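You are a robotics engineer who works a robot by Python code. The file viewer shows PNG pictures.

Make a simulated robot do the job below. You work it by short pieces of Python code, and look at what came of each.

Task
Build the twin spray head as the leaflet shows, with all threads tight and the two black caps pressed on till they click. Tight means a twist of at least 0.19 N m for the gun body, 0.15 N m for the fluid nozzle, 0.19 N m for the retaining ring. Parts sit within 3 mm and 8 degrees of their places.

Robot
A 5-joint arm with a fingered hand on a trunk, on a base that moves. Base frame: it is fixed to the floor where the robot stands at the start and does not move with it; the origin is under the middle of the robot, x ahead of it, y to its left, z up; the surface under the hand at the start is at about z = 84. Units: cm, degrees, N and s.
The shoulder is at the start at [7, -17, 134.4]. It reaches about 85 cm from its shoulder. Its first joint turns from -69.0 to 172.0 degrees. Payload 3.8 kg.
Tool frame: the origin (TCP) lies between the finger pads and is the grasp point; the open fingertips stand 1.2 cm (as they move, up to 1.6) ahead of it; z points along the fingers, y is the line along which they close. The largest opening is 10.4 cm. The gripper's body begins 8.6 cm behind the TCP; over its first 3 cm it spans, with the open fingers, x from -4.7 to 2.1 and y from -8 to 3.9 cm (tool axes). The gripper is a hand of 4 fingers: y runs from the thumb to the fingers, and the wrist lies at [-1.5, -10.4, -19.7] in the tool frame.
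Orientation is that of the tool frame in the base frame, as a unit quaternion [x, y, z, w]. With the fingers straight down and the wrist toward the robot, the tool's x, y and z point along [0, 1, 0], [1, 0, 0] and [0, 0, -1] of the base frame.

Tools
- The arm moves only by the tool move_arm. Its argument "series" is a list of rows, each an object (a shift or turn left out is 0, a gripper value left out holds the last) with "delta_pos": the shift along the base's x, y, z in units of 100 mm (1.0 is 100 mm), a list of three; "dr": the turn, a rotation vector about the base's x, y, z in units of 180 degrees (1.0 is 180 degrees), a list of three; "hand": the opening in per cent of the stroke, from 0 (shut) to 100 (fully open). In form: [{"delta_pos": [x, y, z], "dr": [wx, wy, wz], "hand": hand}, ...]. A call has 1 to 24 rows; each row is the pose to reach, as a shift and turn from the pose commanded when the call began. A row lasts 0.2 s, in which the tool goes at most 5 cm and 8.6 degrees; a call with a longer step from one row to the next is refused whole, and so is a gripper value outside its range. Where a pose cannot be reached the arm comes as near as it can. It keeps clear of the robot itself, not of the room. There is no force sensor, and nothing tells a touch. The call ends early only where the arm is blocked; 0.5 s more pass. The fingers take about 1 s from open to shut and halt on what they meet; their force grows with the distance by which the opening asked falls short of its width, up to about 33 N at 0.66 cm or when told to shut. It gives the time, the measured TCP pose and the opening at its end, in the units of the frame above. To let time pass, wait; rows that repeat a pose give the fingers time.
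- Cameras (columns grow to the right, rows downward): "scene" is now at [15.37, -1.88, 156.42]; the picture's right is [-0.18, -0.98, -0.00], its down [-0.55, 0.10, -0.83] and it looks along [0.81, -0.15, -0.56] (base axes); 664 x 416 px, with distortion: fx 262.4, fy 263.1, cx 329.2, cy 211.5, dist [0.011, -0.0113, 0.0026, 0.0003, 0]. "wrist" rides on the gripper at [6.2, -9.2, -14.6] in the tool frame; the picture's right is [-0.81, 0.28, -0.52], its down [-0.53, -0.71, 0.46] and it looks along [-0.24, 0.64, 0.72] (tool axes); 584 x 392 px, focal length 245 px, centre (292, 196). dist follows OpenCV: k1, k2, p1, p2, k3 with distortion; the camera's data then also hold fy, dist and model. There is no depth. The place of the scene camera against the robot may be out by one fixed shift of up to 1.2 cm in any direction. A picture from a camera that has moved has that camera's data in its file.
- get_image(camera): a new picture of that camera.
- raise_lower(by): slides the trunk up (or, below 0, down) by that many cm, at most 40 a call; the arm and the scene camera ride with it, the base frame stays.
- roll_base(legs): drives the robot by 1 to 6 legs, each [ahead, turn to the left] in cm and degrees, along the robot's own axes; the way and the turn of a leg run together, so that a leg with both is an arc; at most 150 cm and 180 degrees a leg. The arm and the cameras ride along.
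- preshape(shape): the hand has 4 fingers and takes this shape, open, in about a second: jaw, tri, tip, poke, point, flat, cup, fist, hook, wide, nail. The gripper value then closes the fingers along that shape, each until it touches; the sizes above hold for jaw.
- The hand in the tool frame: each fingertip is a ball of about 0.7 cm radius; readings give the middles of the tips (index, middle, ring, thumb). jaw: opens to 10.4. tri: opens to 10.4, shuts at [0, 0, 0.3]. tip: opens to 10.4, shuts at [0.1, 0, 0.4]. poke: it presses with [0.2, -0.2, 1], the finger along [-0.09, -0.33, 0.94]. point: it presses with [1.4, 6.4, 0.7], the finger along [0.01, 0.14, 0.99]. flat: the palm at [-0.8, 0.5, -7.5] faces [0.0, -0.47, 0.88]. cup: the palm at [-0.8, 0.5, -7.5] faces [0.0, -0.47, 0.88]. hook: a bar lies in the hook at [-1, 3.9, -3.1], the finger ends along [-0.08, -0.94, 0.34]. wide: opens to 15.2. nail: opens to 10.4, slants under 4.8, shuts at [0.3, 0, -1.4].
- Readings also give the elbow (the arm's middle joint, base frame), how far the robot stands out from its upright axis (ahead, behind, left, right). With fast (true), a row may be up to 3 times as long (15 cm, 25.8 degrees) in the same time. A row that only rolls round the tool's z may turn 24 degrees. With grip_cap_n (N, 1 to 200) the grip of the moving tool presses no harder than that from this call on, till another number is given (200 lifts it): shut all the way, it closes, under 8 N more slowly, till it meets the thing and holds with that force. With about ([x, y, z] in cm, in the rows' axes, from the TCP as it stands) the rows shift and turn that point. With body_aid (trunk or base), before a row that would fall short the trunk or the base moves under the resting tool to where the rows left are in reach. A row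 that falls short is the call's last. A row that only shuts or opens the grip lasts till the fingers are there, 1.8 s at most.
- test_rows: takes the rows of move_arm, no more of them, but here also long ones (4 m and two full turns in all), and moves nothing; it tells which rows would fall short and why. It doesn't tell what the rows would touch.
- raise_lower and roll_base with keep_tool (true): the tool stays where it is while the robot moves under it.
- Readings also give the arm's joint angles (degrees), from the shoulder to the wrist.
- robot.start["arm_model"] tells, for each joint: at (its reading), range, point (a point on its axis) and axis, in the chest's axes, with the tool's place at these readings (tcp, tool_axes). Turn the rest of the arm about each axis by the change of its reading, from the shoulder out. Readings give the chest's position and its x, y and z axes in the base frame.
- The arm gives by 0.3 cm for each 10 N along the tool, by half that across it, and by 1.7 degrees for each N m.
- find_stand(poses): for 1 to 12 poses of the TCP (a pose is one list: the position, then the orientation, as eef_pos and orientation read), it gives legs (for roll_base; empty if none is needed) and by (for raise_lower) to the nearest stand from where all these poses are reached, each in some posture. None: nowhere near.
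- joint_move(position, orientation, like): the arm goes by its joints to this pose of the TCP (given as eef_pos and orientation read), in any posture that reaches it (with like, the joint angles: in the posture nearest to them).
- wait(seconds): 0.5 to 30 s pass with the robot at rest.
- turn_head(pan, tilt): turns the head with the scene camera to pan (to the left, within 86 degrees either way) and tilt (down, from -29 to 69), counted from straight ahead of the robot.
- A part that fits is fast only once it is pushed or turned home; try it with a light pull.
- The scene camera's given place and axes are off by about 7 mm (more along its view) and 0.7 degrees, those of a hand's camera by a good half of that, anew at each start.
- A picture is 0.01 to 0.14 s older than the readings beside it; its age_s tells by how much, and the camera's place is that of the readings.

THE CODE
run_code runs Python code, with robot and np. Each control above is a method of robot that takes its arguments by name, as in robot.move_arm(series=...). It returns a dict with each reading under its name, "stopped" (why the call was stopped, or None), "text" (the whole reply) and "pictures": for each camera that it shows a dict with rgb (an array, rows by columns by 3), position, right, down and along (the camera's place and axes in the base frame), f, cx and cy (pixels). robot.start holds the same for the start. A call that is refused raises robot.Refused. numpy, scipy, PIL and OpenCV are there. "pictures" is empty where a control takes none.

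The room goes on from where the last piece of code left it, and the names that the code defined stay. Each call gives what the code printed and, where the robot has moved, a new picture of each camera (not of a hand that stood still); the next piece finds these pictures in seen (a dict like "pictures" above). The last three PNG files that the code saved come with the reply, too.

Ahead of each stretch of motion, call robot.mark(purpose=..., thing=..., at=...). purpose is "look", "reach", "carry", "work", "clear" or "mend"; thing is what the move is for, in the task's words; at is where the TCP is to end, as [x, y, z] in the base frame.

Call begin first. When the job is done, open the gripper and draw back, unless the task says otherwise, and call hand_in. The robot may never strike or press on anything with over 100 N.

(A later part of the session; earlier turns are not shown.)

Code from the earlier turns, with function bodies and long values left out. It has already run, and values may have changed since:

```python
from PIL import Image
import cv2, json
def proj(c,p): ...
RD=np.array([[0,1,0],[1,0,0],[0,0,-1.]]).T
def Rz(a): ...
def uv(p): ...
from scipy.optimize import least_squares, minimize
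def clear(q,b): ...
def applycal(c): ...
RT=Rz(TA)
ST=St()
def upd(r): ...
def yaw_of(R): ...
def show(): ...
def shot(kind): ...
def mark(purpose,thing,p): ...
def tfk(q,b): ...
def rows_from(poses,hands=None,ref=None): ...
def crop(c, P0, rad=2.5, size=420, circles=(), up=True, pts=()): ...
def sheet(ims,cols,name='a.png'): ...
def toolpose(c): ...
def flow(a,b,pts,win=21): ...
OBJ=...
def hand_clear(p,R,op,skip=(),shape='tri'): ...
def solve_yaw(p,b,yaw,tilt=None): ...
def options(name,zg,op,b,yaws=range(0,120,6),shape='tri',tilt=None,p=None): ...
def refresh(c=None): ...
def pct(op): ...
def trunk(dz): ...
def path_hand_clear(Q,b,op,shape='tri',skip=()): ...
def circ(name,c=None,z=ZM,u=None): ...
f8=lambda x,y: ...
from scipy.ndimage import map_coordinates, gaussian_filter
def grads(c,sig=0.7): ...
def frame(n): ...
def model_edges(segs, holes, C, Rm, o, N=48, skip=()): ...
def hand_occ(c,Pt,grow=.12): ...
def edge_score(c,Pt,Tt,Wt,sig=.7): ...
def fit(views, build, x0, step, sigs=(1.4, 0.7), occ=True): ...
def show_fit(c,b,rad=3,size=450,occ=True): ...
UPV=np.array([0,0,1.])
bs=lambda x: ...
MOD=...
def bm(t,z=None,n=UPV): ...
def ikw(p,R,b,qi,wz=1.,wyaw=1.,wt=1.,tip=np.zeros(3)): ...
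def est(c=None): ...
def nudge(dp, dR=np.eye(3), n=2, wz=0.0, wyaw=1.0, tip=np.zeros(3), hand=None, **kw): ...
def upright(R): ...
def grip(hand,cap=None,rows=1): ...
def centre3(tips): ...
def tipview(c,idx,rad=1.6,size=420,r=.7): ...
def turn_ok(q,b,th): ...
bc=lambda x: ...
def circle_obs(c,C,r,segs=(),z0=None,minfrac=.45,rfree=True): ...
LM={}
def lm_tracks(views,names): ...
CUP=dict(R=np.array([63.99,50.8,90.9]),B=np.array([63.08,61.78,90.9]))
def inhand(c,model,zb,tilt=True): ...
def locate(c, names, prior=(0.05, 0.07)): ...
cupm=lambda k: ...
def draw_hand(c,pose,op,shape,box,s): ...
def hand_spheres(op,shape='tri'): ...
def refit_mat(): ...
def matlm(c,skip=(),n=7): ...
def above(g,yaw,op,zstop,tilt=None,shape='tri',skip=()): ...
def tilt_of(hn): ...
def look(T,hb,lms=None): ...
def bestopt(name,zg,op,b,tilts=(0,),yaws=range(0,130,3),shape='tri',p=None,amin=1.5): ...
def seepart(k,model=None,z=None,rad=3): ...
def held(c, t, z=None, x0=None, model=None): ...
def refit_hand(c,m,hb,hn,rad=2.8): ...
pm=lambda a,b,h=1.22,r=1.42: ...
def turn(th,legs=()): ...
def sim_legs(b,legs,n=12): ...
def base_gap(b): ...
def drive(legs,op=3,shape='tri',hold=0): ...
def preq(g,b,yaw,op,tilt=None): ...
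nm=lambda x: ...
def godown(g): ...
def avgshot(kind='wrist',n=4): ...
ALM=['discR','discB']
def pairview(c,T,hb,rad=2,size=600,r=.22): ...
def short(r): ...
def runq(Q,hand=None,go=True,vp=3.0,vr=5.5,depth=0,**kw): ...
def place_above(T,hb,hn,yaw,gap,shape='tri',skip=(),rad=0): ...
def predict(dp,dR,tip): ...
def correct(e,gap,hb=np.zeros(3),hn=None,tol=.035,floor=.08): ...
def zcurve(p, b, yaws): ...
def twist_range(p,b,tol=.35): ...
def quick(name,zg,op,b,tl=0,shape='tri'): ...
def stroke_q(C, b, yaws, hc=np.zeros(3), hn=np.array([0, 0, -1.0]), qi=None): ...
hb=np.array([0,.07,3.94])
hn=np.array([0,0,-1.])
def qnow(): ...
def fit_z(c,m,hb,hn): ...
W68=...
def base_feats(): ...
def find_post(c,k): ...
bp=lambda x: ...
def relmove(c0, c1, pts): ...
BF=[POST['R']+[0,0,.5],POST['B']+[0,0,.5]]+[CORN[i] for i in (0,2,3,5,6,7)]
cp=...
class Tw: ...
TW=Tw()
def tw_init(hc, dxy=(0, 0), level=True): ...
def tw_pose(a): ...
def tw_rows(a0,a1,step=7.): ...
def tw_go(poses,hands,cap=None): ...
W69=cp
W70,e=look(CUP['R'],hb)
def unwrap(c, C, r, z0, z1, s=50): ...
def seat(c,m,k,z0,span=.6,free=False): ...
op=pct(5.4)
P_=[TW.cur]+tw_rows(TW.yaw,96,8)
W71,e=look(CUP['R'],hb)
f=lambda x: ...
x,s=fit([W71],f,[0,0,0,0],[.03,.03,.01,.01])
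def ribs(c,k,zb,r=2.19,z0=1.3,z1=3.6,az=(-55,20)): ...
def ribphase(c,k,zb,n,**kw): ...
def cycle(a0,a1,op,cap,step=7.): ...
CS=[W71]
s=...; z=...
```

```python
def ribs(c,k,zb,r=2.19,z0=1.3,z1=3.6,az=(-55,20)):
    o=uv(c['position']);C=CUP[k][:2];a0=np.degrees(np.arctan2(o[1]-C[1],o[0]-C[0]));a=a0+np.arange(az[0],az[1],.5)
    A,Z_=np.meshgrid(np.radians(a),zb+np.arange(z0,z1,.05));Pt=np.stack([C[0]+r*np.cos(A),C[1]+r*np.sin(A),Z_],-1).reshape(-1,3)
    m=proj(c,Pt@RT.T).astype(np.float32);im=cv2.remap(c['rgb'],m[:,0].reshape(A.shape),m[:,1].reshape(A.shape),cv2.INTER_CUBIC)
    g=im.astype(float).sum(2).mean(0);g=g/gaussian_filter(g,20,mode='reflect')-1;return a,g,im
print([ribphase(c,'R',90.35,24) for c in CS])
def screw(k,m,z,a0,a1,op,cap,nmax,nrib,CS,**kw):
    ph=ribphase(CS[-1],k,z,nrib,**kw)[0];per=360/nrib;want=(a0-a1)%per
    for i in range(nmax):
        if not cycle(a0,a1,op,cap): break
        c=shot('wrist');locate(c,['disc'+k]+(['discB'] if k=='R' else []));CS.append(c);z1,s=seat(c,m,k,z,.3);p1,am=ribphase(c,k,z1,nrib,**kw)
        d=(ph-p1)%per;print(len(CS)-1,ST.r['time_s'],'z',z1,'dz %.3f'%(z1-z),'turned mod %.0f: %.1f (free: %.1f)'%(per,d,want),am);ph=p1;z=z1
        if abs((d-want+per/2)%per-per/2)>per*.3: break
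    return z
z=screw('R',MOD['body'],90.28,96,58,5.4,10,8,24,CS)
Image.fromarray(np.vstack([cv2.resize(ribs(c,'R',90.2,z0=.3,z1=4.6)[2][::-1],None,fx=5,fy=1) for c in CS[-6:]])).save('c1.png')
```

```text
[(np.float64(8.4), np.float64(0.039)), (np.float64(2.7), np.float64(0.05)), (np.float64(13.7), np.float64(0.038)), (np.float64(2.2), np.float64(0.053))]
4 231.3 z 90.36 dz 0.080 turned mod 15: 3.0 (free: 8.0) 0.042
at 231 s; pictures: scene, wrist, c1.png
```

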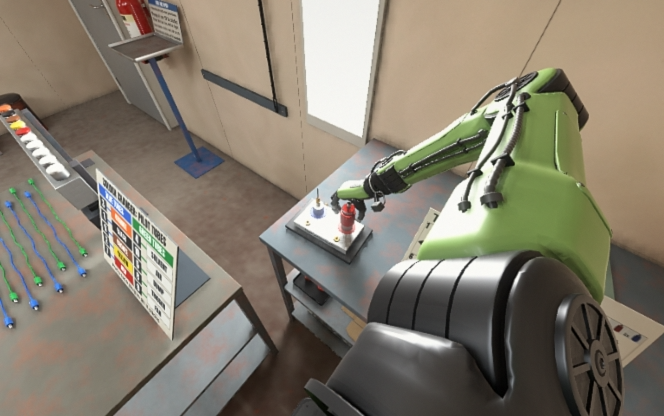

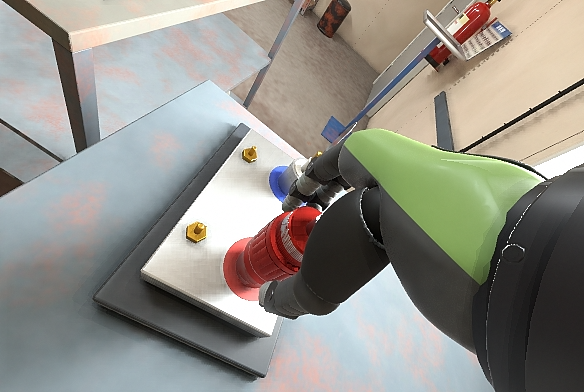

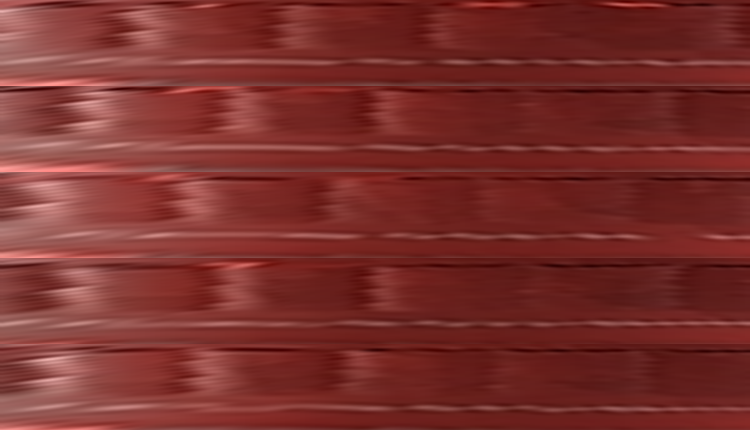

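```python
import time
for k,v in MOD.items(): print(k,v)
print(OBJ)
print(LM.keys())
from PIL import Image
c=shot('wrist');Image.fromarray(c['rgb']).resize((1168,784),Image.BICUBIC).save('c1.png')
s=shot('scene');Image.fromarray(s['rgb']).resize((1328,832),Image.BICUBIC).save('c2.png')
```

```text
dia ([(0, 0.56, 1.65, 1.65)], [(0.56, 0.7)])
wash ([(0, 0.4, 1.12, 1.12)], [(0.4, 0.67)])
ring ([(0, 2.4, 2.24, 2.24)], [(2.4, 1.49)])
cap ([(0, 1.2, 1.08, 1.08), (1.2, 1.9, 1.06, 0.91)], [])
piston ([(0, np.float64(0.48), np.float64(1.4), np.float64(1.4)), (np.float64(0.48), np.float64(0.82), np.float64(1.4), np.float64(1.4)), (np.float64(0.82), np.float64(1.23), np.float64(1.4), np.float64(1.4)), (np.float64(1.23), 2.85, 0.69, 0.69)], [(2.85, 0.25)])
noz ([(0, 1.1, 1.03, 1.03), (1.1, 2.1, 0.92, 0.45)], [(2.1, 0.24)])
ac ([(0, 0.25, 1.68, 1.68), (0.25, 3.35, 1.39, 1.39)], [(3.35, 0.49)])
body ([(0, 4.7, 2.19, 2.19), (4.7, 6.42, 1.77, 1.77), (6.42, 8.5, 0.59, 0.59)], [(8.5, 0.28)])
spring ([(0, 2.1, 1.34, 1.34)], [])
needle ([(0, 1.22, 0.72, 0.72), (1.22, 1.83, 0.18, 0.18), (1.83, 2.97, 0.58, 0.58), (2.97, 3.24, 0.58, 0.2), (3.24, 7.3, 0.18, 0.18), (7.3, 8.0, 0.18, 0.05)], [])
{'ndlA': ('holder', np.float64(88.86631845295425), np.float64(-0.745667678654194)), 'ndlB': ('holder', np.float64(102.72918573117258), np.float64(1.4337980154752727)), 'bodyB': ('body', np.float64(84.27011857438083), np.float64(7.112463010907176)), 'diaA': ('dia', np.float64(79.51054385137556), np.float64(14.07068644356728)), 'diaB': ('dia', np.float64(93.23454408788685), np.float64(0.071590443611145)), 'washA': ('wash', np.float64(82.34756743168828), np.float64(-3.8950769308805464)), 'washB': ('wash', np.float64(93.50406105923645), np.float64(11.456103231549259)), 'nozA': ('noz', np.float64(90.20162667012208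), np.float64(7.335920148015024)), 'nozB': ('noz', np.float64(100.03043712663649), np.float64(13.987849821329112)), 'acA': ('ac', np.float64(83.38165582275388), np.float64(-8.619163959503172)), 'acB': ('ac', np.float64(95.66870772963748), np.float64(6.691507740795613)), 'ringR': ('ring', np.float64(92.54305107200145), np.float64(-7.311785982370376)), 'ringB': ('ring', np.float64(102.1048899727464), np.float64(-10.695417828440664)), 'capA': ('cap', np.float64(94.86503164315224), np.float64(16.450410005688664)), 'capB': ('cap', np.float64(104.7542332863808), np.float64(-2.8021401908397685)), 'peg0': ('peg', np.float64(87.61582636970978), np.float64(7.133755838297758)), 'peg1': ('peg', np.float64(86.49157261635779), np.float64(14.233738806200545)), 'peg2': ('peg', np.float64(100.30114153068362), np.float64(16.83293174158436)), 'peg3': ('peg', np.float64(101.40533606798851), np.float64(9.016625109430993)), 'cupR': ('cupN', np.float64(63.99), np.float64(50.8), 87.52), 'cupB': ('cupN', np.float64(63.08), np.float64(61.78), 87.52)}
dict_keys(['cupR', 'discR', 'cupB', 'discB', 'diaA', 'washA', 'washB', 'pistA', 'bodyB', 'capA', 'acA', 'ringR', 'diaB', 'bodyR', 'pistB', 'nozA', 'nozB', 'acB', 'ringB', 'capB'])
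at 231 s; pictures: c1.png, c2.png
```

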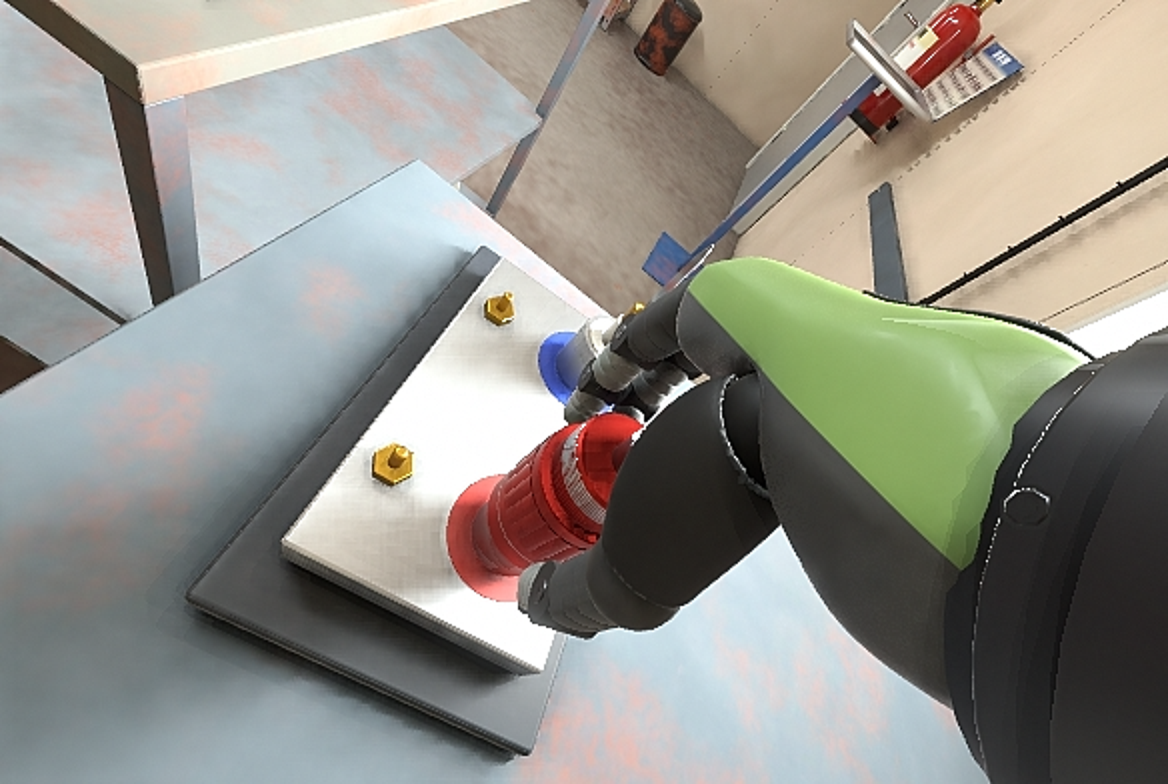

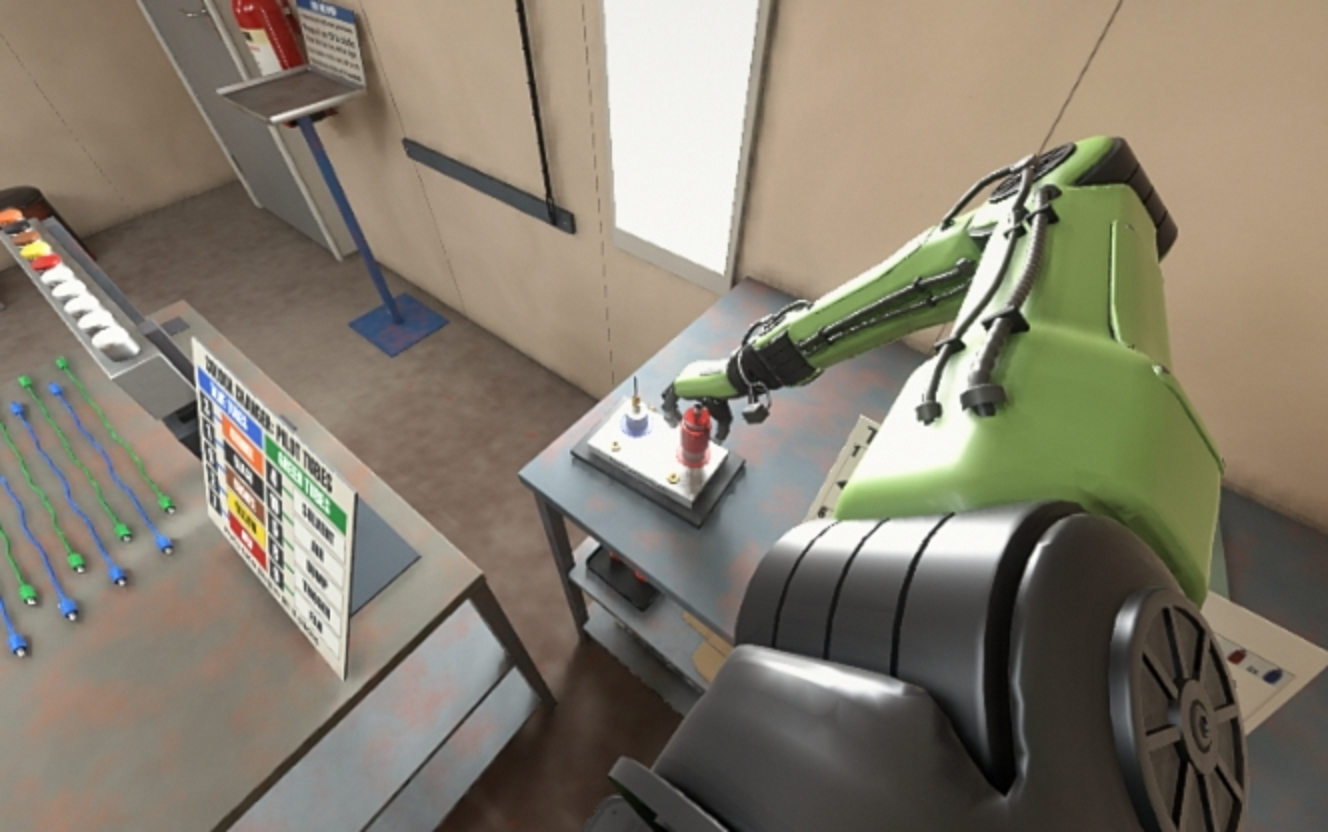

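```python
print(len(CS))
ims=[crop(c,np.r_[CUP['R'][:2],92.0],4.2,400) for c in CS]
sheet(ims,3,'a.png')
```

```text
5
at 231 s; pictures: a.png
```

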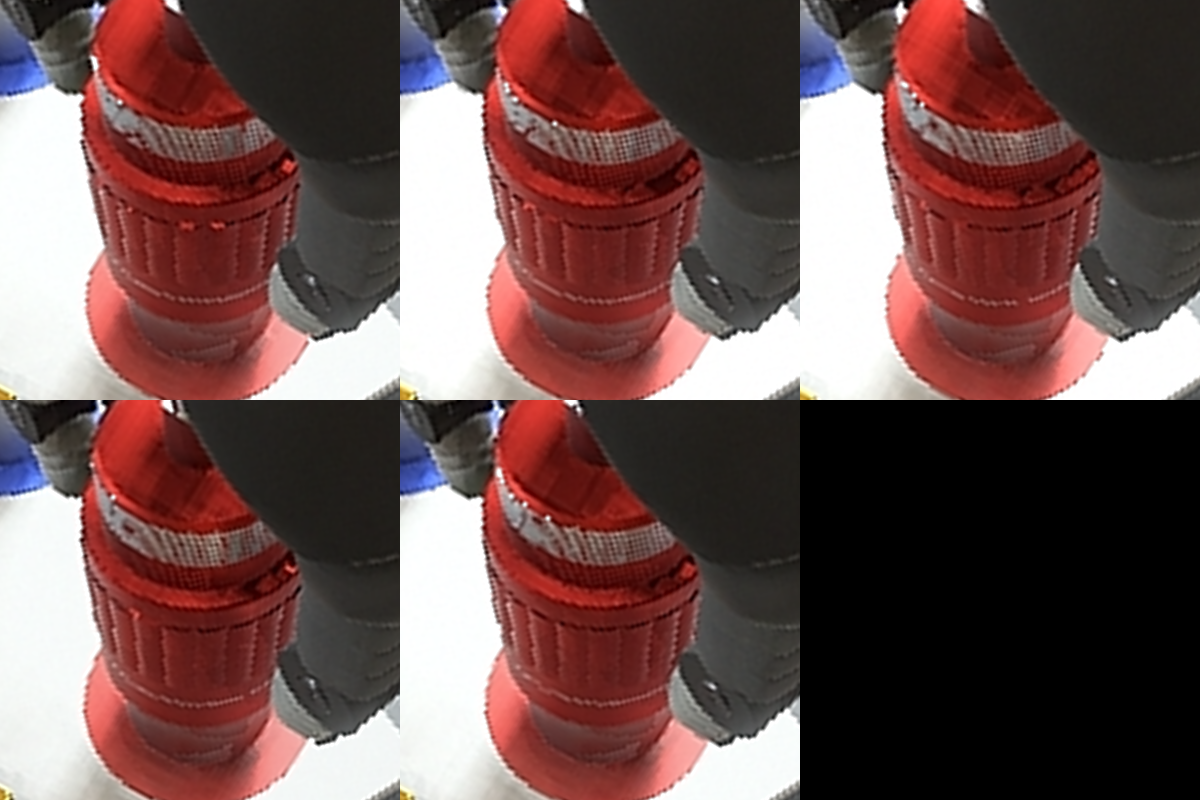

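```python
def polar(c,k,z,r0,r1,dr=.04,da=1.):
    C=CUP[k][:2];A,Rr=np.meshgrid(np.radians(np.arange(0,360,da)),np.arange(r0,r1,dr));Pt=np.stack([C[0]+Rr*np.cos(A),C[1]+Rr*np.sin(A),z+0*A],-1).reshape(-1,3)
    m=proj(c,Pt@RT.T).astype(np.float32);im=cv2.remap(c['rgb'],m[:,0].reshape(A.shape),m[:,1].reshape(A.shape),cv2.INTER_CUBIC)
    return im,hand_occ(c,Pt,.3).reshape(A.shape)
def topview(c,k,z,rad=2.4,n=380):
    C=CUP[k][:2];g=np.linspace(-rad,rad,n);V,U=np.meshgrid(-g,-g);Pt=np.stack([C[0]+U,C[1]+V,z+0*U],-1).reshape(-1,3)
    m=proj(c,Pt@RT.T).astype(np.float32);return cv2.remap(c['rgb'],m[:,0].reshape(U.shape),m[:,1].reshape(U.shape),cv2.INTER_CUBIC)
def enh(im,s=14,g=5):
    a=im.astype(float).sum(2)+20;h=a/gaussian_filter(a,s)-1;return np.repeat(np.clip(128+128*g*h,0,255).astype(np.uint8)[...,None],3,2)
zs=[90.456,90.415,90.37,90.34,90.31]
sheet([enh(topview(c,'R',z+6.42)) for c,z in zip(CS,zs)]+[topview(CS[-1],'R',zs[-1]+6.42)],3,'a.png')
```

```text
at 231 s; pictures: a.png
```

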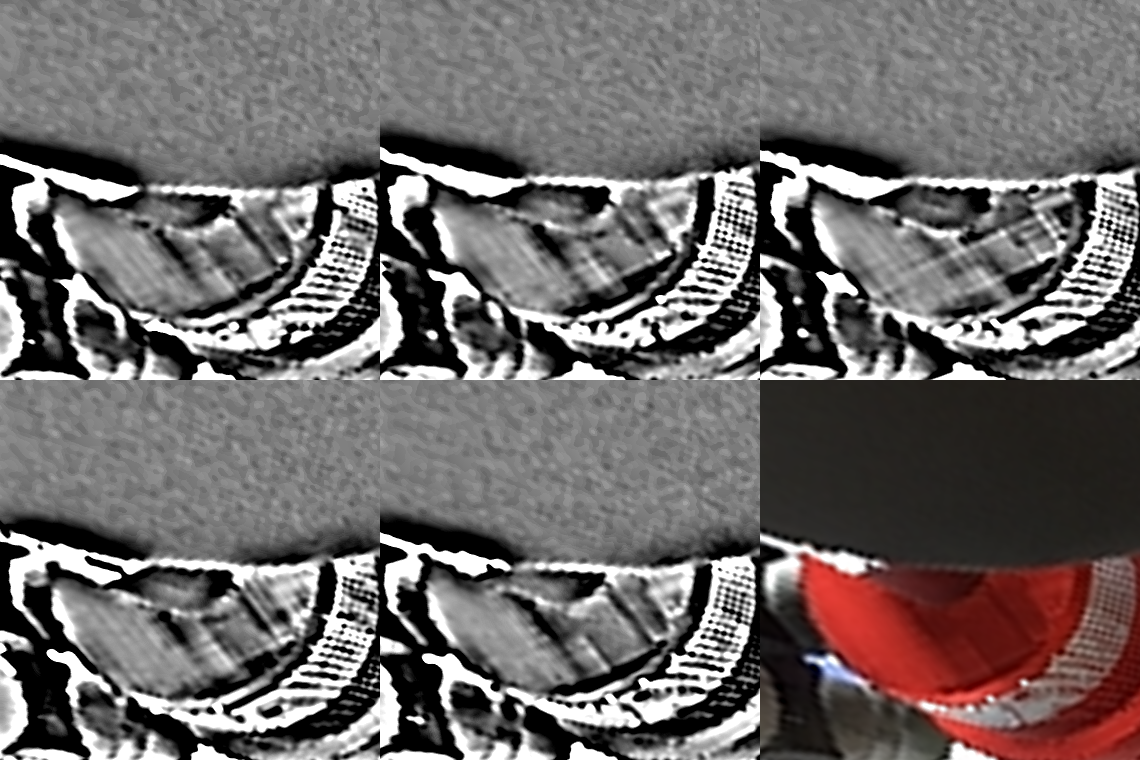

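```python
def ownfit(c,m,k,z0):
    # the part's own apparent place: sideways shift and height
    o=uv(c['position']);C=CUP[k][:2];d=(C-o[:2])/np.linalg.norm(C-o[:2]);l=np.array([-d[1],d[0]])
    x,s=fit([c],lambda x:(m[0],m[1],np.r_[C+l*x[0],x[1]],UPV,m[2] if len(m)>2 else ()),[0,z0],.04,sigs=(1.,.7));return x,l,s
def phase2(c,m,k,z0,n,**kw):
    x,l,s=ownfit(c,m,k,z0);C0=CUP[k].copy();CUP[k]=C0+np.r_[l*x[0],0]
    try: p=ribphase(c,k,x[1],n,**kw)
    finally: CUP[k]=C0
    return x.round(3),p,round(s,2)
for c in CS+[shot('wrist') for i in range(2)]:
    r=locate(c,ALM);print(r[0],r[1].round(2),phase2(c,MOD['body'],'R',90.35,24),ribphase(c,'R',90.35,24))
sheet([np.repeat(np.repeat(ribs(c,'R',90.35)[2][::-1],4,0),4,1) for c in CS],2,'a.png')
```

```text
['discR', 'discB'] [-0.01  0.03 -0.01  0.02  0.01 -0.05] (array([-0.02, 90.46]), (np.float64(7.9), np.float64(0.044)), np.float64(1.34)) (np.float64(8.4), np.float64(0.039))
['discR', 'discB'] [-0.06  0.09 -0.01  0.04  0.03 -0.02] (array([-0.04, 90.42]), (np.float64(1.5), np.float64(0.051)), np.float64(1.34)) (np.float64(2.7), np.float64(0.05))
['discR', 'discB'] [ 0.08  0.04  0.01  0.03 -0.04 -0.09] (array([-0.01, 90.34]), (np.float64(13.3), np.float64(0.037)), np.float64(1.33)) (np.float64(13.7), np.float64(0.038))
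['discR', 'discB'] [ 0.08  0.02  0.03  0.02 -0.05  0.02] (array([ 0.03, 90.29]), (np.float64(3.2), np.float64(0.052)), np.float64(1.33)) (np.float64(2.2), np.float64(0.053))
['discR', 'discB'] [-0.07  0.06 -0.07 -0.01  0.07  0.02] (array([-0.02, 90.36]), (np.float64(13.7), np.float64(0.042)), np.float64(1.36)) (np.float64(14.2), np.float64(0.042))
['discR', 'discB'] [-0.07  0.06 -0.07 -0.01  0.07  0.02] (array([-0.02, 90.36]), (np.float64(13.6), np.float64(0.043)), np.float64(1.36)) (np.float64(14.2), np.float64(0.043))
['discR', 'discB'] [-0.07  0.06 -0.06 -0.    0.06  0.01] (array([-0.02, 90.37]), (np.float64(13.7), np.float64(0.043)), np.float64(1.36)) (np.float64(14.3), np.float64(0.043))
at 231 s; pictures: a.png
```

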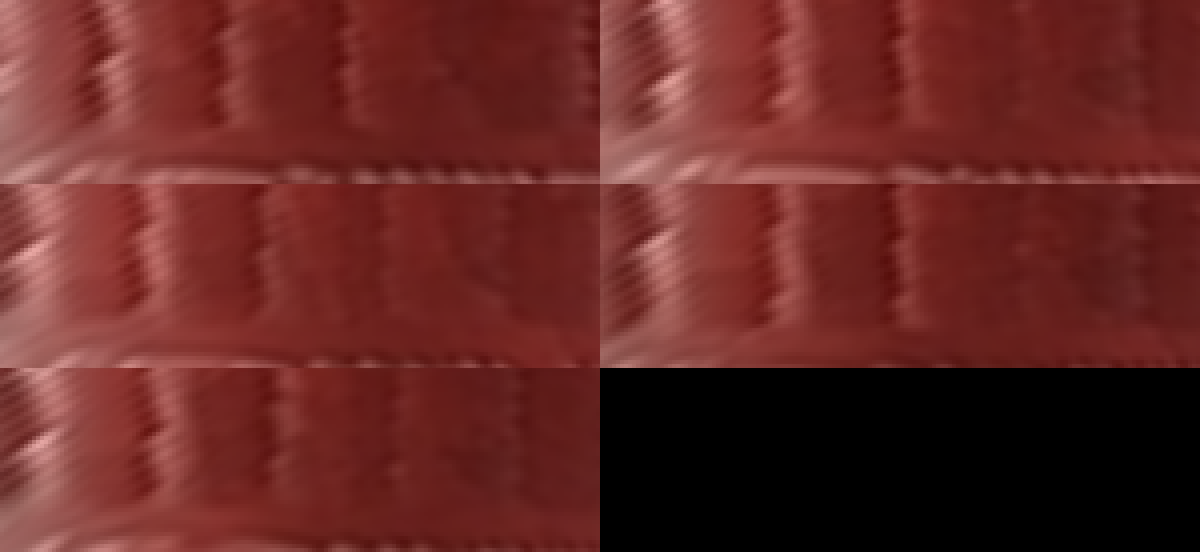

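```python
def screw2(k,m,z,a0,a1,op,cap,nmax,nrib,CS,lms=None,thr=1.6,**kw):
    per=360/nrib;x,(ph,am),s=phase2(CS[-1],m,k,z,nrib,**kw)
    for i in range(nmax):
        if not cycle(a0,a1,op,cap): break
        c=shot('wrist');r=locate(c,lms or ALM);CS.append(c);x,(p1,am),s=phase2(c,m,k,z,nrib,**kw);z=x[1]
        d=(ph-p1+per/2)%per-per/2;print(len(CS)-1,ST.r['time_s'],'x',x,'turn mod %.0f: %.1f'%(per,d),am,r[1][:3].round(2));ph=p1
        if abs(d)<thr: break
    return z
z=screw2('R',MOD['body'],90.33,96,58,5.4,13,5,24,CS)
sheet([crop(c,np.r_[CUP['R'][:2],92.0],4.2,400) for c in CS[-6:]],3,'a.png')
```

```text
5 236.6 x [-0.01 90.37] turn mod 15: 7.2 0.044 [-0.03 -0.1  -0.03]
6 241.7 x [-0.  90.3] turn mod 15: 6.9 0.042 [ 0.05 -0.06 -0.01]
7 246.7 x [-0.01 90.3 ] turn mod 15: 5.0 0.038 [-0.   -0.02 -0.02]
8 251.7 x [-0.04 90.42] turn mod 15: 6.4 0.049 [-0.03  0.02 -0.03]
9 256.6 x [ 0.   90.29] turn mod 15: 5.6 0.039 [ 0.02 -0.13 -0.05]
at 257 s; pictures: scene, wrist, a.png
```

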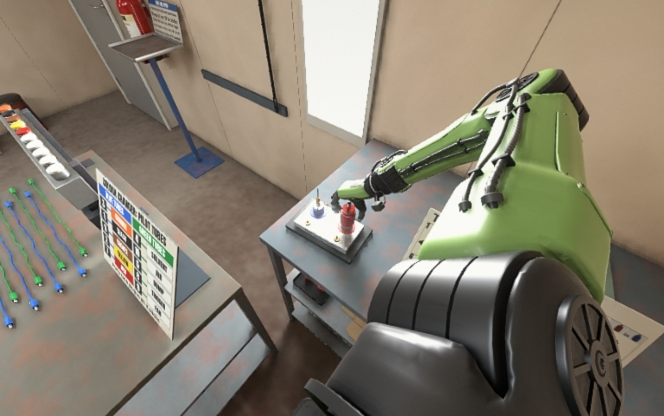

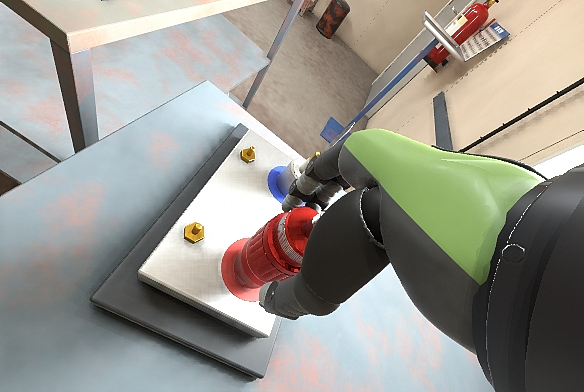

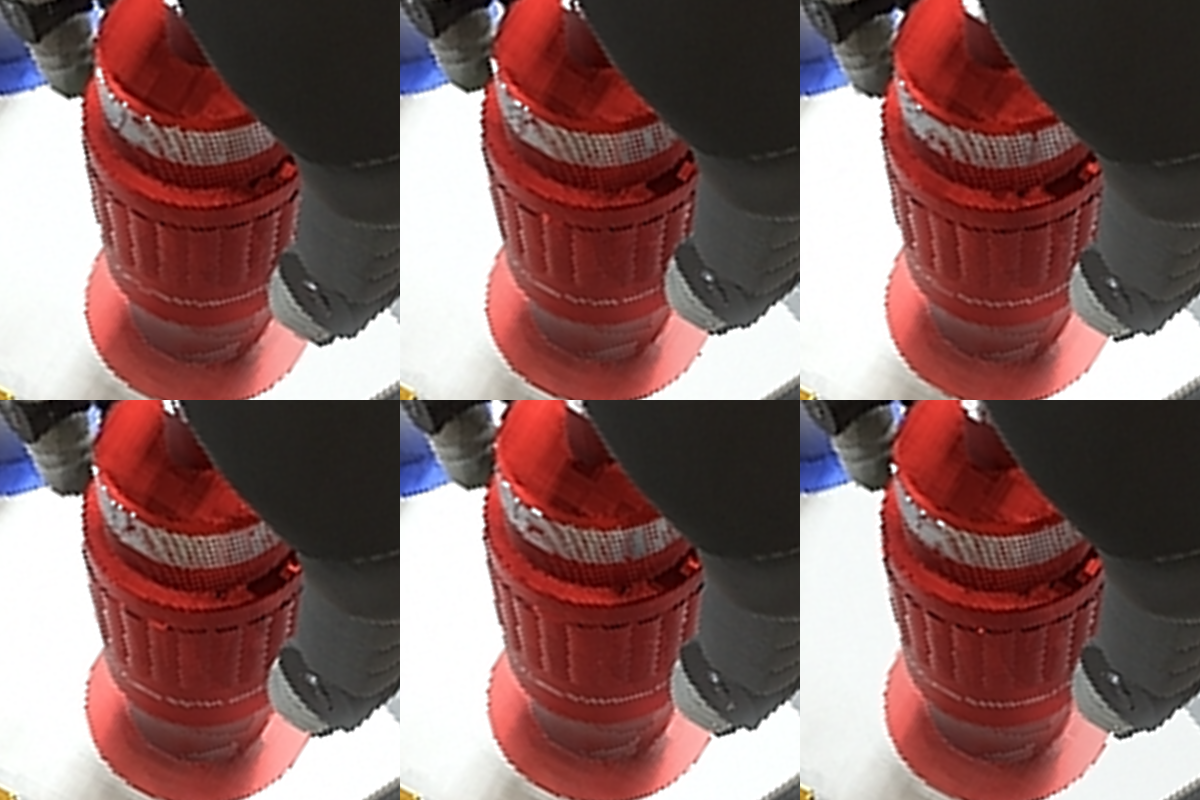

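```python
print(LM['discR'],LM['cupR'])
def ringshift(c,C,r,z,az,sgn=None,span=.45,ch=None):
    # profile across a horizontal circle, sampled in z
    o=uv(c['position']);a0=np.degrees(np.arctan2(o[1]-C[1],o[0]-C[0]));a=np.radians(a0+np.arange(az[0],az[1],1.));zz=np.arange(-span,span,.01)
    A,Z_=np.meshgrid(a,z+zz);Pt=np.stack([C[0]+r*np.cos(A),C[1]+r*np.sin(A),Z_],-1).reshape(-1,3)
    m=proj(c,Pt@RT.T).astype(np.float32);im=cv2.remap(c['rgb'].astype(np.float32),m[:,0].reshape(A.shape),m[:,1].reshape(A.shape),cv2.INTER_CUBIC)
    return zz,im.mean(1)
def edgepos(c,C,r,z,az,span=.45):
    zz,p=ringshift(c,C,r,z,az,span=span);g=np.linalg.norm(gaussian_filter(p,(5,0),order=(1,0),mode='nearest'),axis=1);i=np.clip(g.argmax(),1,len(g)-2)
    return zz[i]+.01*(g[i-1]-g[i+1])/(2*(g[i-1]-2*g[i]+g[i+1]))
C=CUP['R'][:2]
for c in CS:
    e=[edgepos(c,C,LM['discR'][1],87.52,(-50,10)),edgepos(c,C,1.78,87.52,(-40,10)),edgepos(c,C,2.19,90.35,(-45,5),.3),edgepos(c,C,1.77,90.35+6.2,(-45,10),.3),edgepos(c,C,1.77,90.35+5.4,(-45,10),.3)]
    print(np.round(e,3),'bottom-disc %.3f'%(e[2]-e[0]),'neck-disc %.3f %.3f'%(e[3]-e[0],e[4]-e[0]))
def strip(c):
    o=uv(c['position']);a0=np.degrees(np.arctan2(o[1]-C[1],o[0]-C[0]));a=np.radians(a0+np.arange(-45,5,.5));A,Z_=np.meshgrid(a,np.arange(98.5,85,-.015))
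    Pt=np.stack([C[0]+2.19*np.cos(A),C[1]+2.19*np.sin(A),Z_],-1).reshape(-1,3);m=proj(c,Pt@RT.T).astype(np.float32)
    return cv2.remap(c['rgb'],m[:,0].reshape(A.shape),m[:,1].reshape(A.shape),cv2.INTER_CUBIC)
sheet([strip(c) for c in CS],10,'a.png')
```

```text
(array([63.99, 50.8 , 87.52]), 2.86, [(np.float64(63.99), np.float64(50.8), 87.5, np.float64(90.9), 1.9)]) (array([63.99, 50.8 , 90.9 ]), 1.47, [])
[0.01 0.1  0.23 0.24 0.13] bottom-disc 0.222 neck-disc 0.231 0.125
[0.04 0.15 0.23 0.23 0.13] bottom-disc 0.185 neck-disc 0.193 0.090
[-0.09  0.03  0.16  0.15  0.05] bottom-disc 0.253 neck-disc 0.239 0.142
[-0.16 -0.    0.09  0.09 -0.02] bottom-disc 0.248 neck-disc 0.246 0.142
[-0.13  0.02  0.15  0.2   0.08] bottom-disc 0.277 neck-disc 0.326 0.211
[0.02 0.16 0.2  0.17 0.07] bottom-disc 0.178 neck-disc 0.152 0.051
[-0.04  0.05  0.13  0.09 -0.  ] bottom-disc 0.169 neck-disc 0.127 0.037
[-0.05  0.09  0.1   0.09 -0.01] bottom-disc 0.151 neck-disc 0.140 0.040
[0.16 0.29 0.23 0.22 0.13] bottom-disc 0.072 neck-disc 0.060 -0.029
[-0.09  0.06  0.07  0.11 -0.01] bottom-disc 0.161 neck-disc 0.204 0.084
at 257 s; pictures: a.png
```

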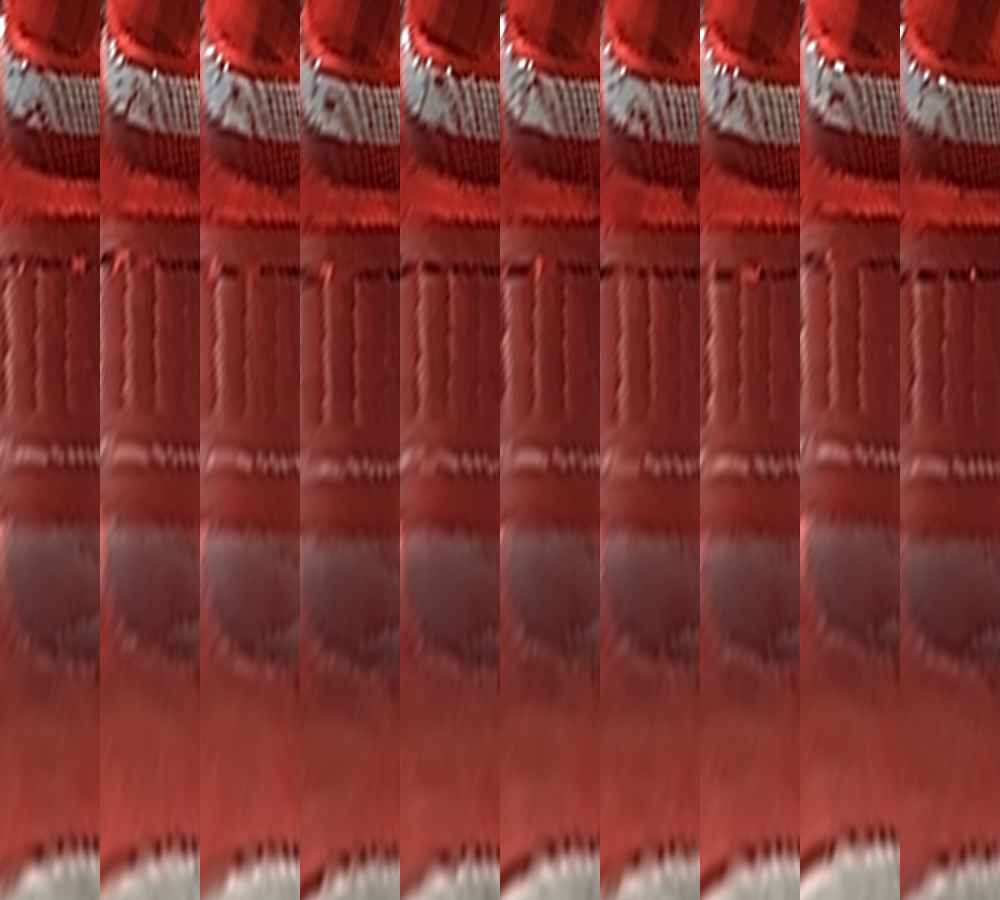

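```python
print(np.array(BF).round(1).tolist())
def regto(c0,c1,pts,win=17):
    # pose of c1 (6 dof) from the flow of known fixed points, taking c0's pose as true
    pts=np.array(pts);u0=np.atleast_2d(proj(c0,pts@RT.T));m=(u0[:,0]>12)&(u0[:,0]<570)&(u0[:,1]>12)&(u0[:,1]<380)&~hand_occ(c0,pts,1.);u0=u0[m];Pw=(pts@RT.T)[m]
    u1=u0+flow(c0,c1,u0,win)
    def f(x):
        c1['dp']=x;applycal(c1);return np.r_[((np.atleast_2d(proj(c1,Pw))-u1)/.12).ravel(),x[:3]/.08,x[3:]/.1]
    o=least_squares(f,np.zeros(6),loss='soft_l1',x_scale=.05);f(o.x);return o.x,len(u0),np.sqrt((o.fun[:-6]**2).mean())*.12
for c in CS:
    r=regto(CS[0],c,BF) if c is not CS[0] else None
    e=[edgepos(c,C,LM['discR'][1],87.52,(-50,10)),edgepos(c,C,2.19,90.55,(-45,5),.3),edgepos(c,C,1.77,90.55+6.2,(-45,10),.3),edgepos(c,C,1.77,90.45+5.4,(-45,10),.3)]
    print([round(float(v),3) for v in e],None if r is None else (r[0].round(2),r[1],round(r[2],2)))
```

```text
[[58.1, 50.6, 88.0], [57.1, 61.4, 88.0], [55.1, 65.5, 87.5], [68.0, 46.8, 87.5], [53.1, 68.1, 84.9], [70.0, 44.4, 84.9], [56.7, 45.9, 87.5], [55.3, 43.2, 84.9]]
[0.006, 0.072, 0.038, 0.031] None
[0.046, 0.079, 0.064, 0.056] (array([-0.08,  0.13,  0.03, -0.03,  0.05, -0.09]), 8, np.float64(0.08))
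[0.024, 0.078, 0.053, 0.057] (array([ 0.01,  0.24,  0.08, -0.16,  0.01, -0.97]), 8, np.float64(0.08))
[-0.032, 0.004, -0.032, -0.033] (array([ 0.17, -0.02,  0.08, -0.15, -0.1 ,  0.54]), 8, np.float64(0.07))
[-0.0, 0.025, 0.012, 0.001] (array([ 0.02,  0.1 , -0.16, -0.13, -0.01,  0.45]), 8, np.float64(0.07))
[0.002, 0.004, -0.019, -0.022] (array([-0.04, -0.14,  0.01, -0.05, -0.02,  0.09]), 8, np.float64(0.06))
[0.039, 0.008, -0.04, -0.03] (array([ 0.07, -0.04,  0.05, -0.17, -0.05,  0.02]), 8, np.float64(0.07))
[0.012, -0.033, -0.045, -0.046] (array([ 0.01, -0.01,  0.05, -0.14, -0.03,  0.07]), 8, np.float64(0.06))
[0.025, -0.03, -0.041, -0.055] (array([-0.19,  0.19, -0.06,  0.06,  0.08, -1.21]), 8, np.float64(0.08))
[-0.022, -0.081, -0.077, -0.096] (array([ 0.08, -0.15, -0.09, -0.16, -0.06,  0.22]), 8, np.float64(0.07))
at 257 s; pictures: none, as the robot has not moved
```

```python
def calm(kind='wrist'):
    time.sleep(.45);return shot(kind)
def screw3(k,a0,a1,op,cap,nmax,CS,meas,per,thr=1.6,ref=None):
    ref=ref or CS[0];ph=meas(CS[-1])[0]
    for i in range(nmax):
        if not cycle(a0,a1,op,cap): break
        c=calm();r=regto(ref,c,BF);CS.append(c);m=meas(c);d=(ph-m[0]+per/2)%per-per/2;ph=m[0]
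        print(len(CS)-1,ST.r['time_s'],'turn mod %.0f: %.1f'%(per,d),[round(float(v),3) for v in m[1:]],r[0].round(2),round(r[2],2))
        if abs(d)<thr: break
def measbody(k,z):
    def f(c):
        C=CUP[k][:2];p,am=ribphase(c,k,z,24);return p,am,z+edgepos(c,C,2.19,z,(-45,5),.35)-.55*edgepos(c,C,2.86,87.52,(-50,10))
    return f
print([measbody('R',90.4)(c)[0] for c in CS])
screw3('R',96,58,5.4,13,6,CS,measbody('R',90.4),15)
sheet([crop(c,np.r_[CUP['R'][:2],92.0],4.2,400) for c in CS[-6:]],3,'a.png')
```

```text
[np.float64(8.4), np.float64(2.0), np.float64(12.6), np.float64(3.8), np.float64(14.3), np.float64(7.2), np.float64(14.9), np.float64(10.2), np.float64(2.3), np.float64(13.6)]
10 261.7 turn mod 15: -7.4 [0.051, 90.471] [ 0.16 -0.05  0.01 -0.19 -0.04  0.22] 0.04
11 266.8 turn mod 15: 6.9 [0.046, 90.491] [ 0.01  0.08  0.01 -0.14  0.   -0.14] 0.25
12 271.8 turn mod 15: 5.9 [0.047, 90.451] [-0.04  0.09 -0.1  -0.11  0.02 -0.02] 0.07
13 276.9 turn mod 15: 6.6 [0.053, 90.422] [-0.07  0.    0.04 -0.16  0.05 -0.02] 0.13
14 281.9 turn mod 15: 5.6 [0.04, 90.434] [ 0.07 -0.01  0.12 -0.14 -0.02 -0.04] 0.16
15 286.9 turn mod 15: 6.1 [0.055, 90.381] [-0.07  0.17 -0.13 -0.07  0.01 -1.16] 0.13
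at 287 s; pictures: scene, wrist, a.png
```

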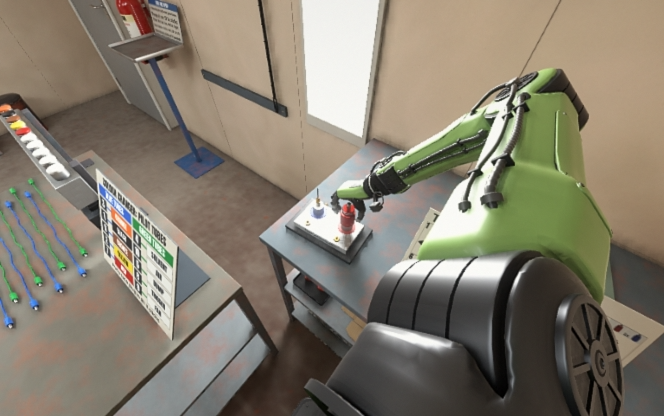

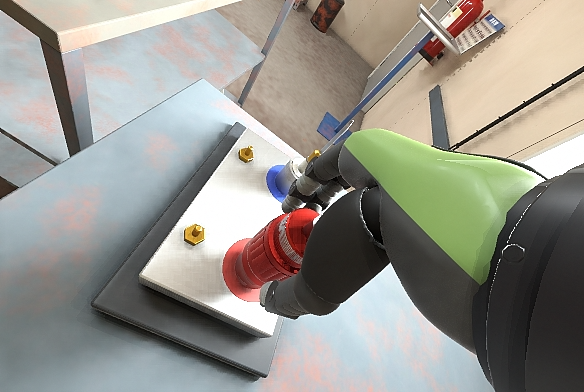

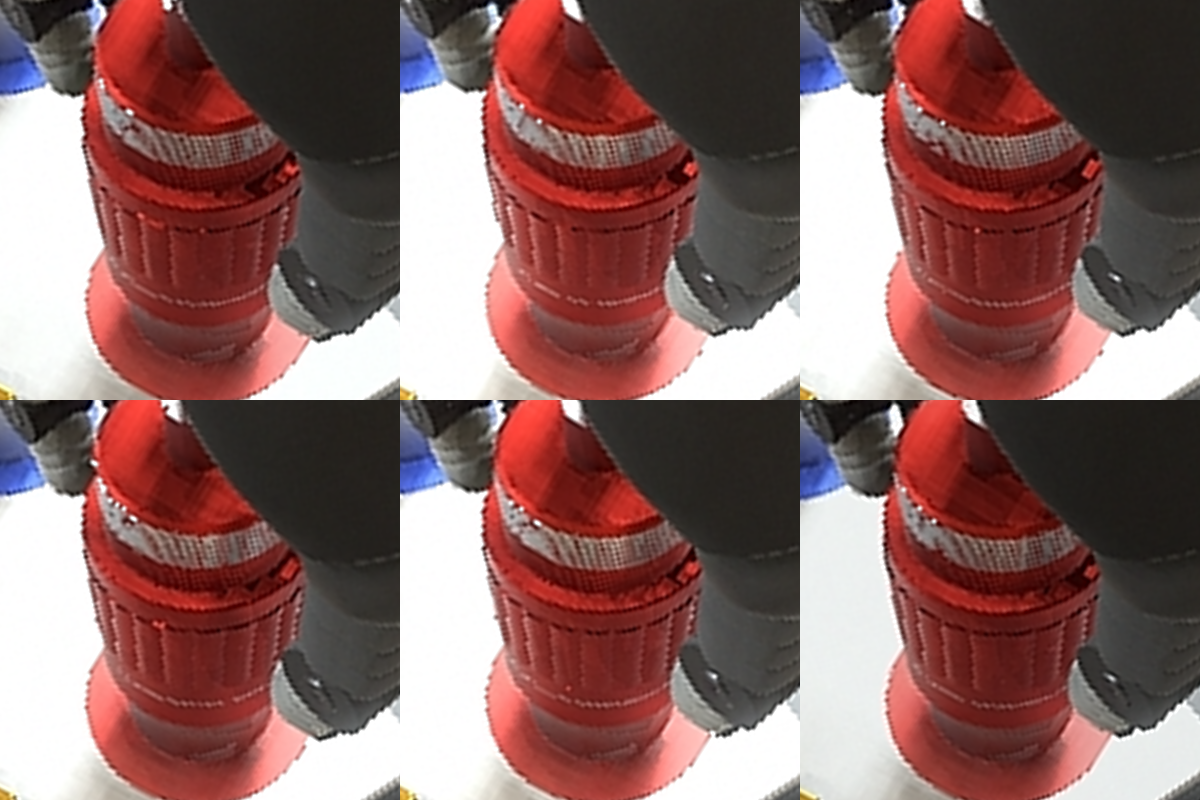

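```python
screw3('R',96,58,5.4,13,8,CS,measbody('R',90.3),15)
sheet([crop(c,np.r_[CUP['R'][:2],92.0],4.2,400) for c in CS[-6:]],3,'a.png')
```

```text
16 292.0 turn mod 15: 6.1 [0.044, 90.403] [ 0.04  0.06 -0.01 -0.08 -0.   -0.13] 0.17
17 297.1 turn mod 15: 6.0 [0.048, 90.356] [ 0.03 -0.02  0.06 -0.32 -0.05  0.42] 0.05
18 302.1 turn mod 15: 4.9 [0.054, 90.344] [ 0.02  0.13 -0.08 -0.16 -0.09 -0.75] 0.07
19 307.1 turn mod 15: 5.7 [0.043, 90.355] [-0.04 -0.11  0.03 -0.18  0.01  0.04] 0.09
20 312.2 turn mod 15: 6.8 [0.054, 90.32] [-0.09  0.12 -0.03 -0.12  0.03  0.01] 0.06
21 317.4 turn mod 15: 6.3 [0.044, 90.306] [ 0.17 -0.01  0.07 -0.24 -0.03  0.44] 0.12
22 322.5 turn mod 15: 4.1 [0.044, 90.297] [-0.06  0.06  0.06 -0.11 -0.02  0.24] 0.07
23 328.0 turn mod 15: -6.3 [0.05, 90.284] [ 0.07 -0.04  0.07 -0.23 -0.05  0.43] 0.17
at 328 s; pictures: scene, wrist, a.png
```

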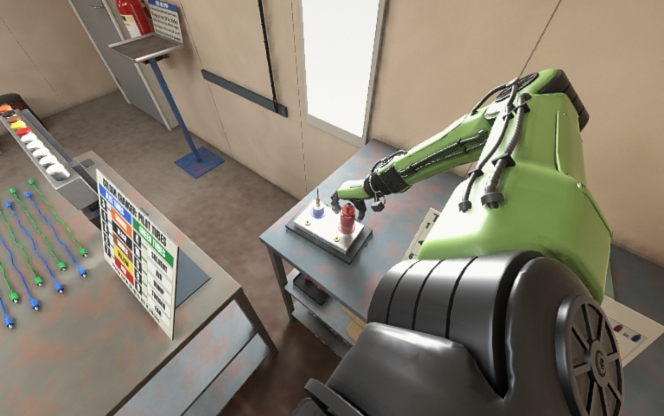

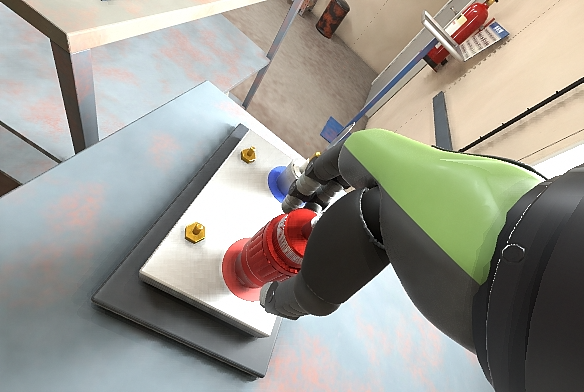

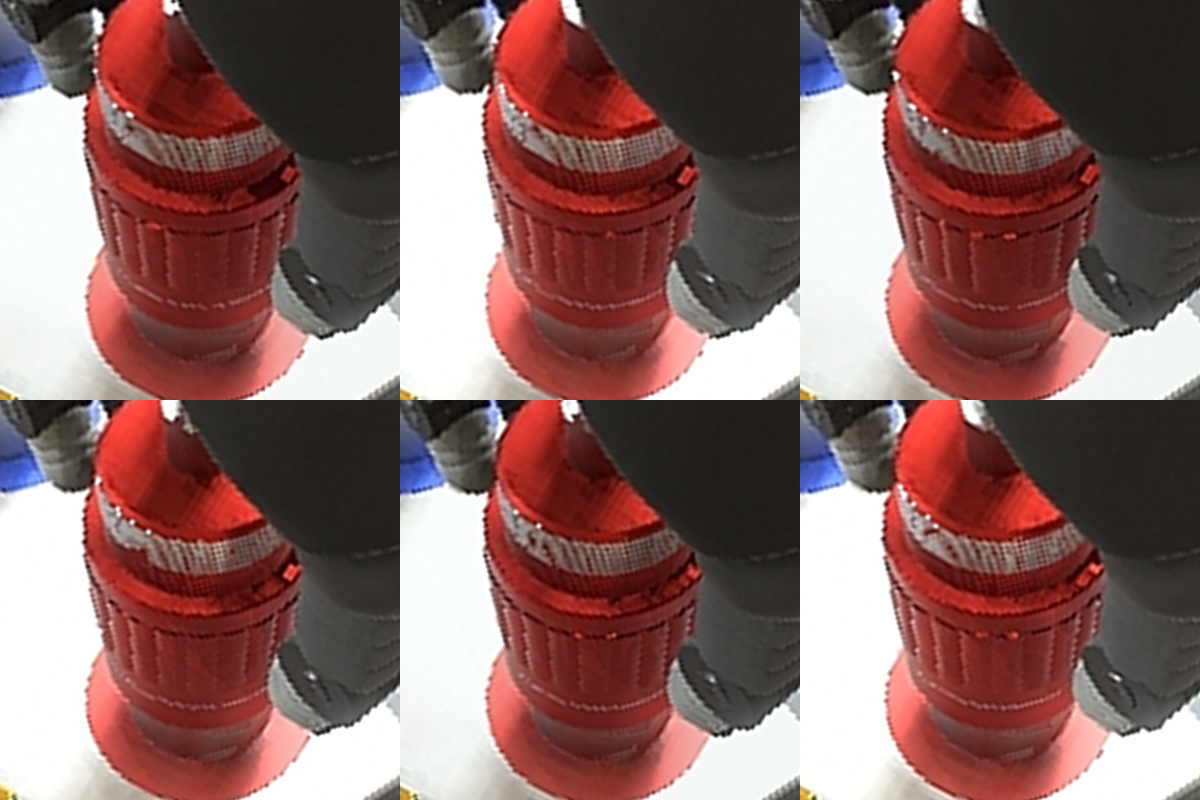

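```python
screw3('R',96,58,5.4,13,8,CS,measbody('R',90.25),15)
sheet([crop(c,np.r_[CUP['R'][:2],92.0],4.2,400) for c in CS[-6:]],3,'a.png')
```

```text
24 333.0 turn mod 15: 5.5 [0.044, 90.278] [-0.02  0.05  0.06 -0.09  0.03 -0.87] 0.07
25 338.2 turn mod 15: 5.3 [0.052, 90.244] [ 0.1  -0.04  0.03 -0.21 -0.03  0.42] 0.09
26 343.9 turn mod 15: 6.1 [0.046, 90.209] [ 0.14  0.09  0.02 -0.15 -0.02  0.47] 0.06
27 349.0 turn mod 15: 5.4 [0.045, 90.225] [-0.    0.12  0.04 -0.17  0.01  0.08] 0.16
28 354.0 turn mod 15: 6.5 [0.055, 90.198] [ 0.04 -0.01  0.05 -0.22 -0.03  0.17] 0.05
29 359.1 turn mod 15: 5.0 [0.048, 90.187] [ 0.02 -0.05  0.03 -0.03 -0.01  0.18] 0.06
30 364.2 turn mod 15: 6.4 [0.055, 90.172] [ 0.04 -0.15  0.18 -0.16  0.01  0.44] 0.1
31 369.1 turn mod 15: 6.6 [0.047, 90.161] [ 0.07  0.04  0.1  -0.07 -0.02  0.1 ] 0.15
at 369 s; pictures: scene, wrist, a.png
```

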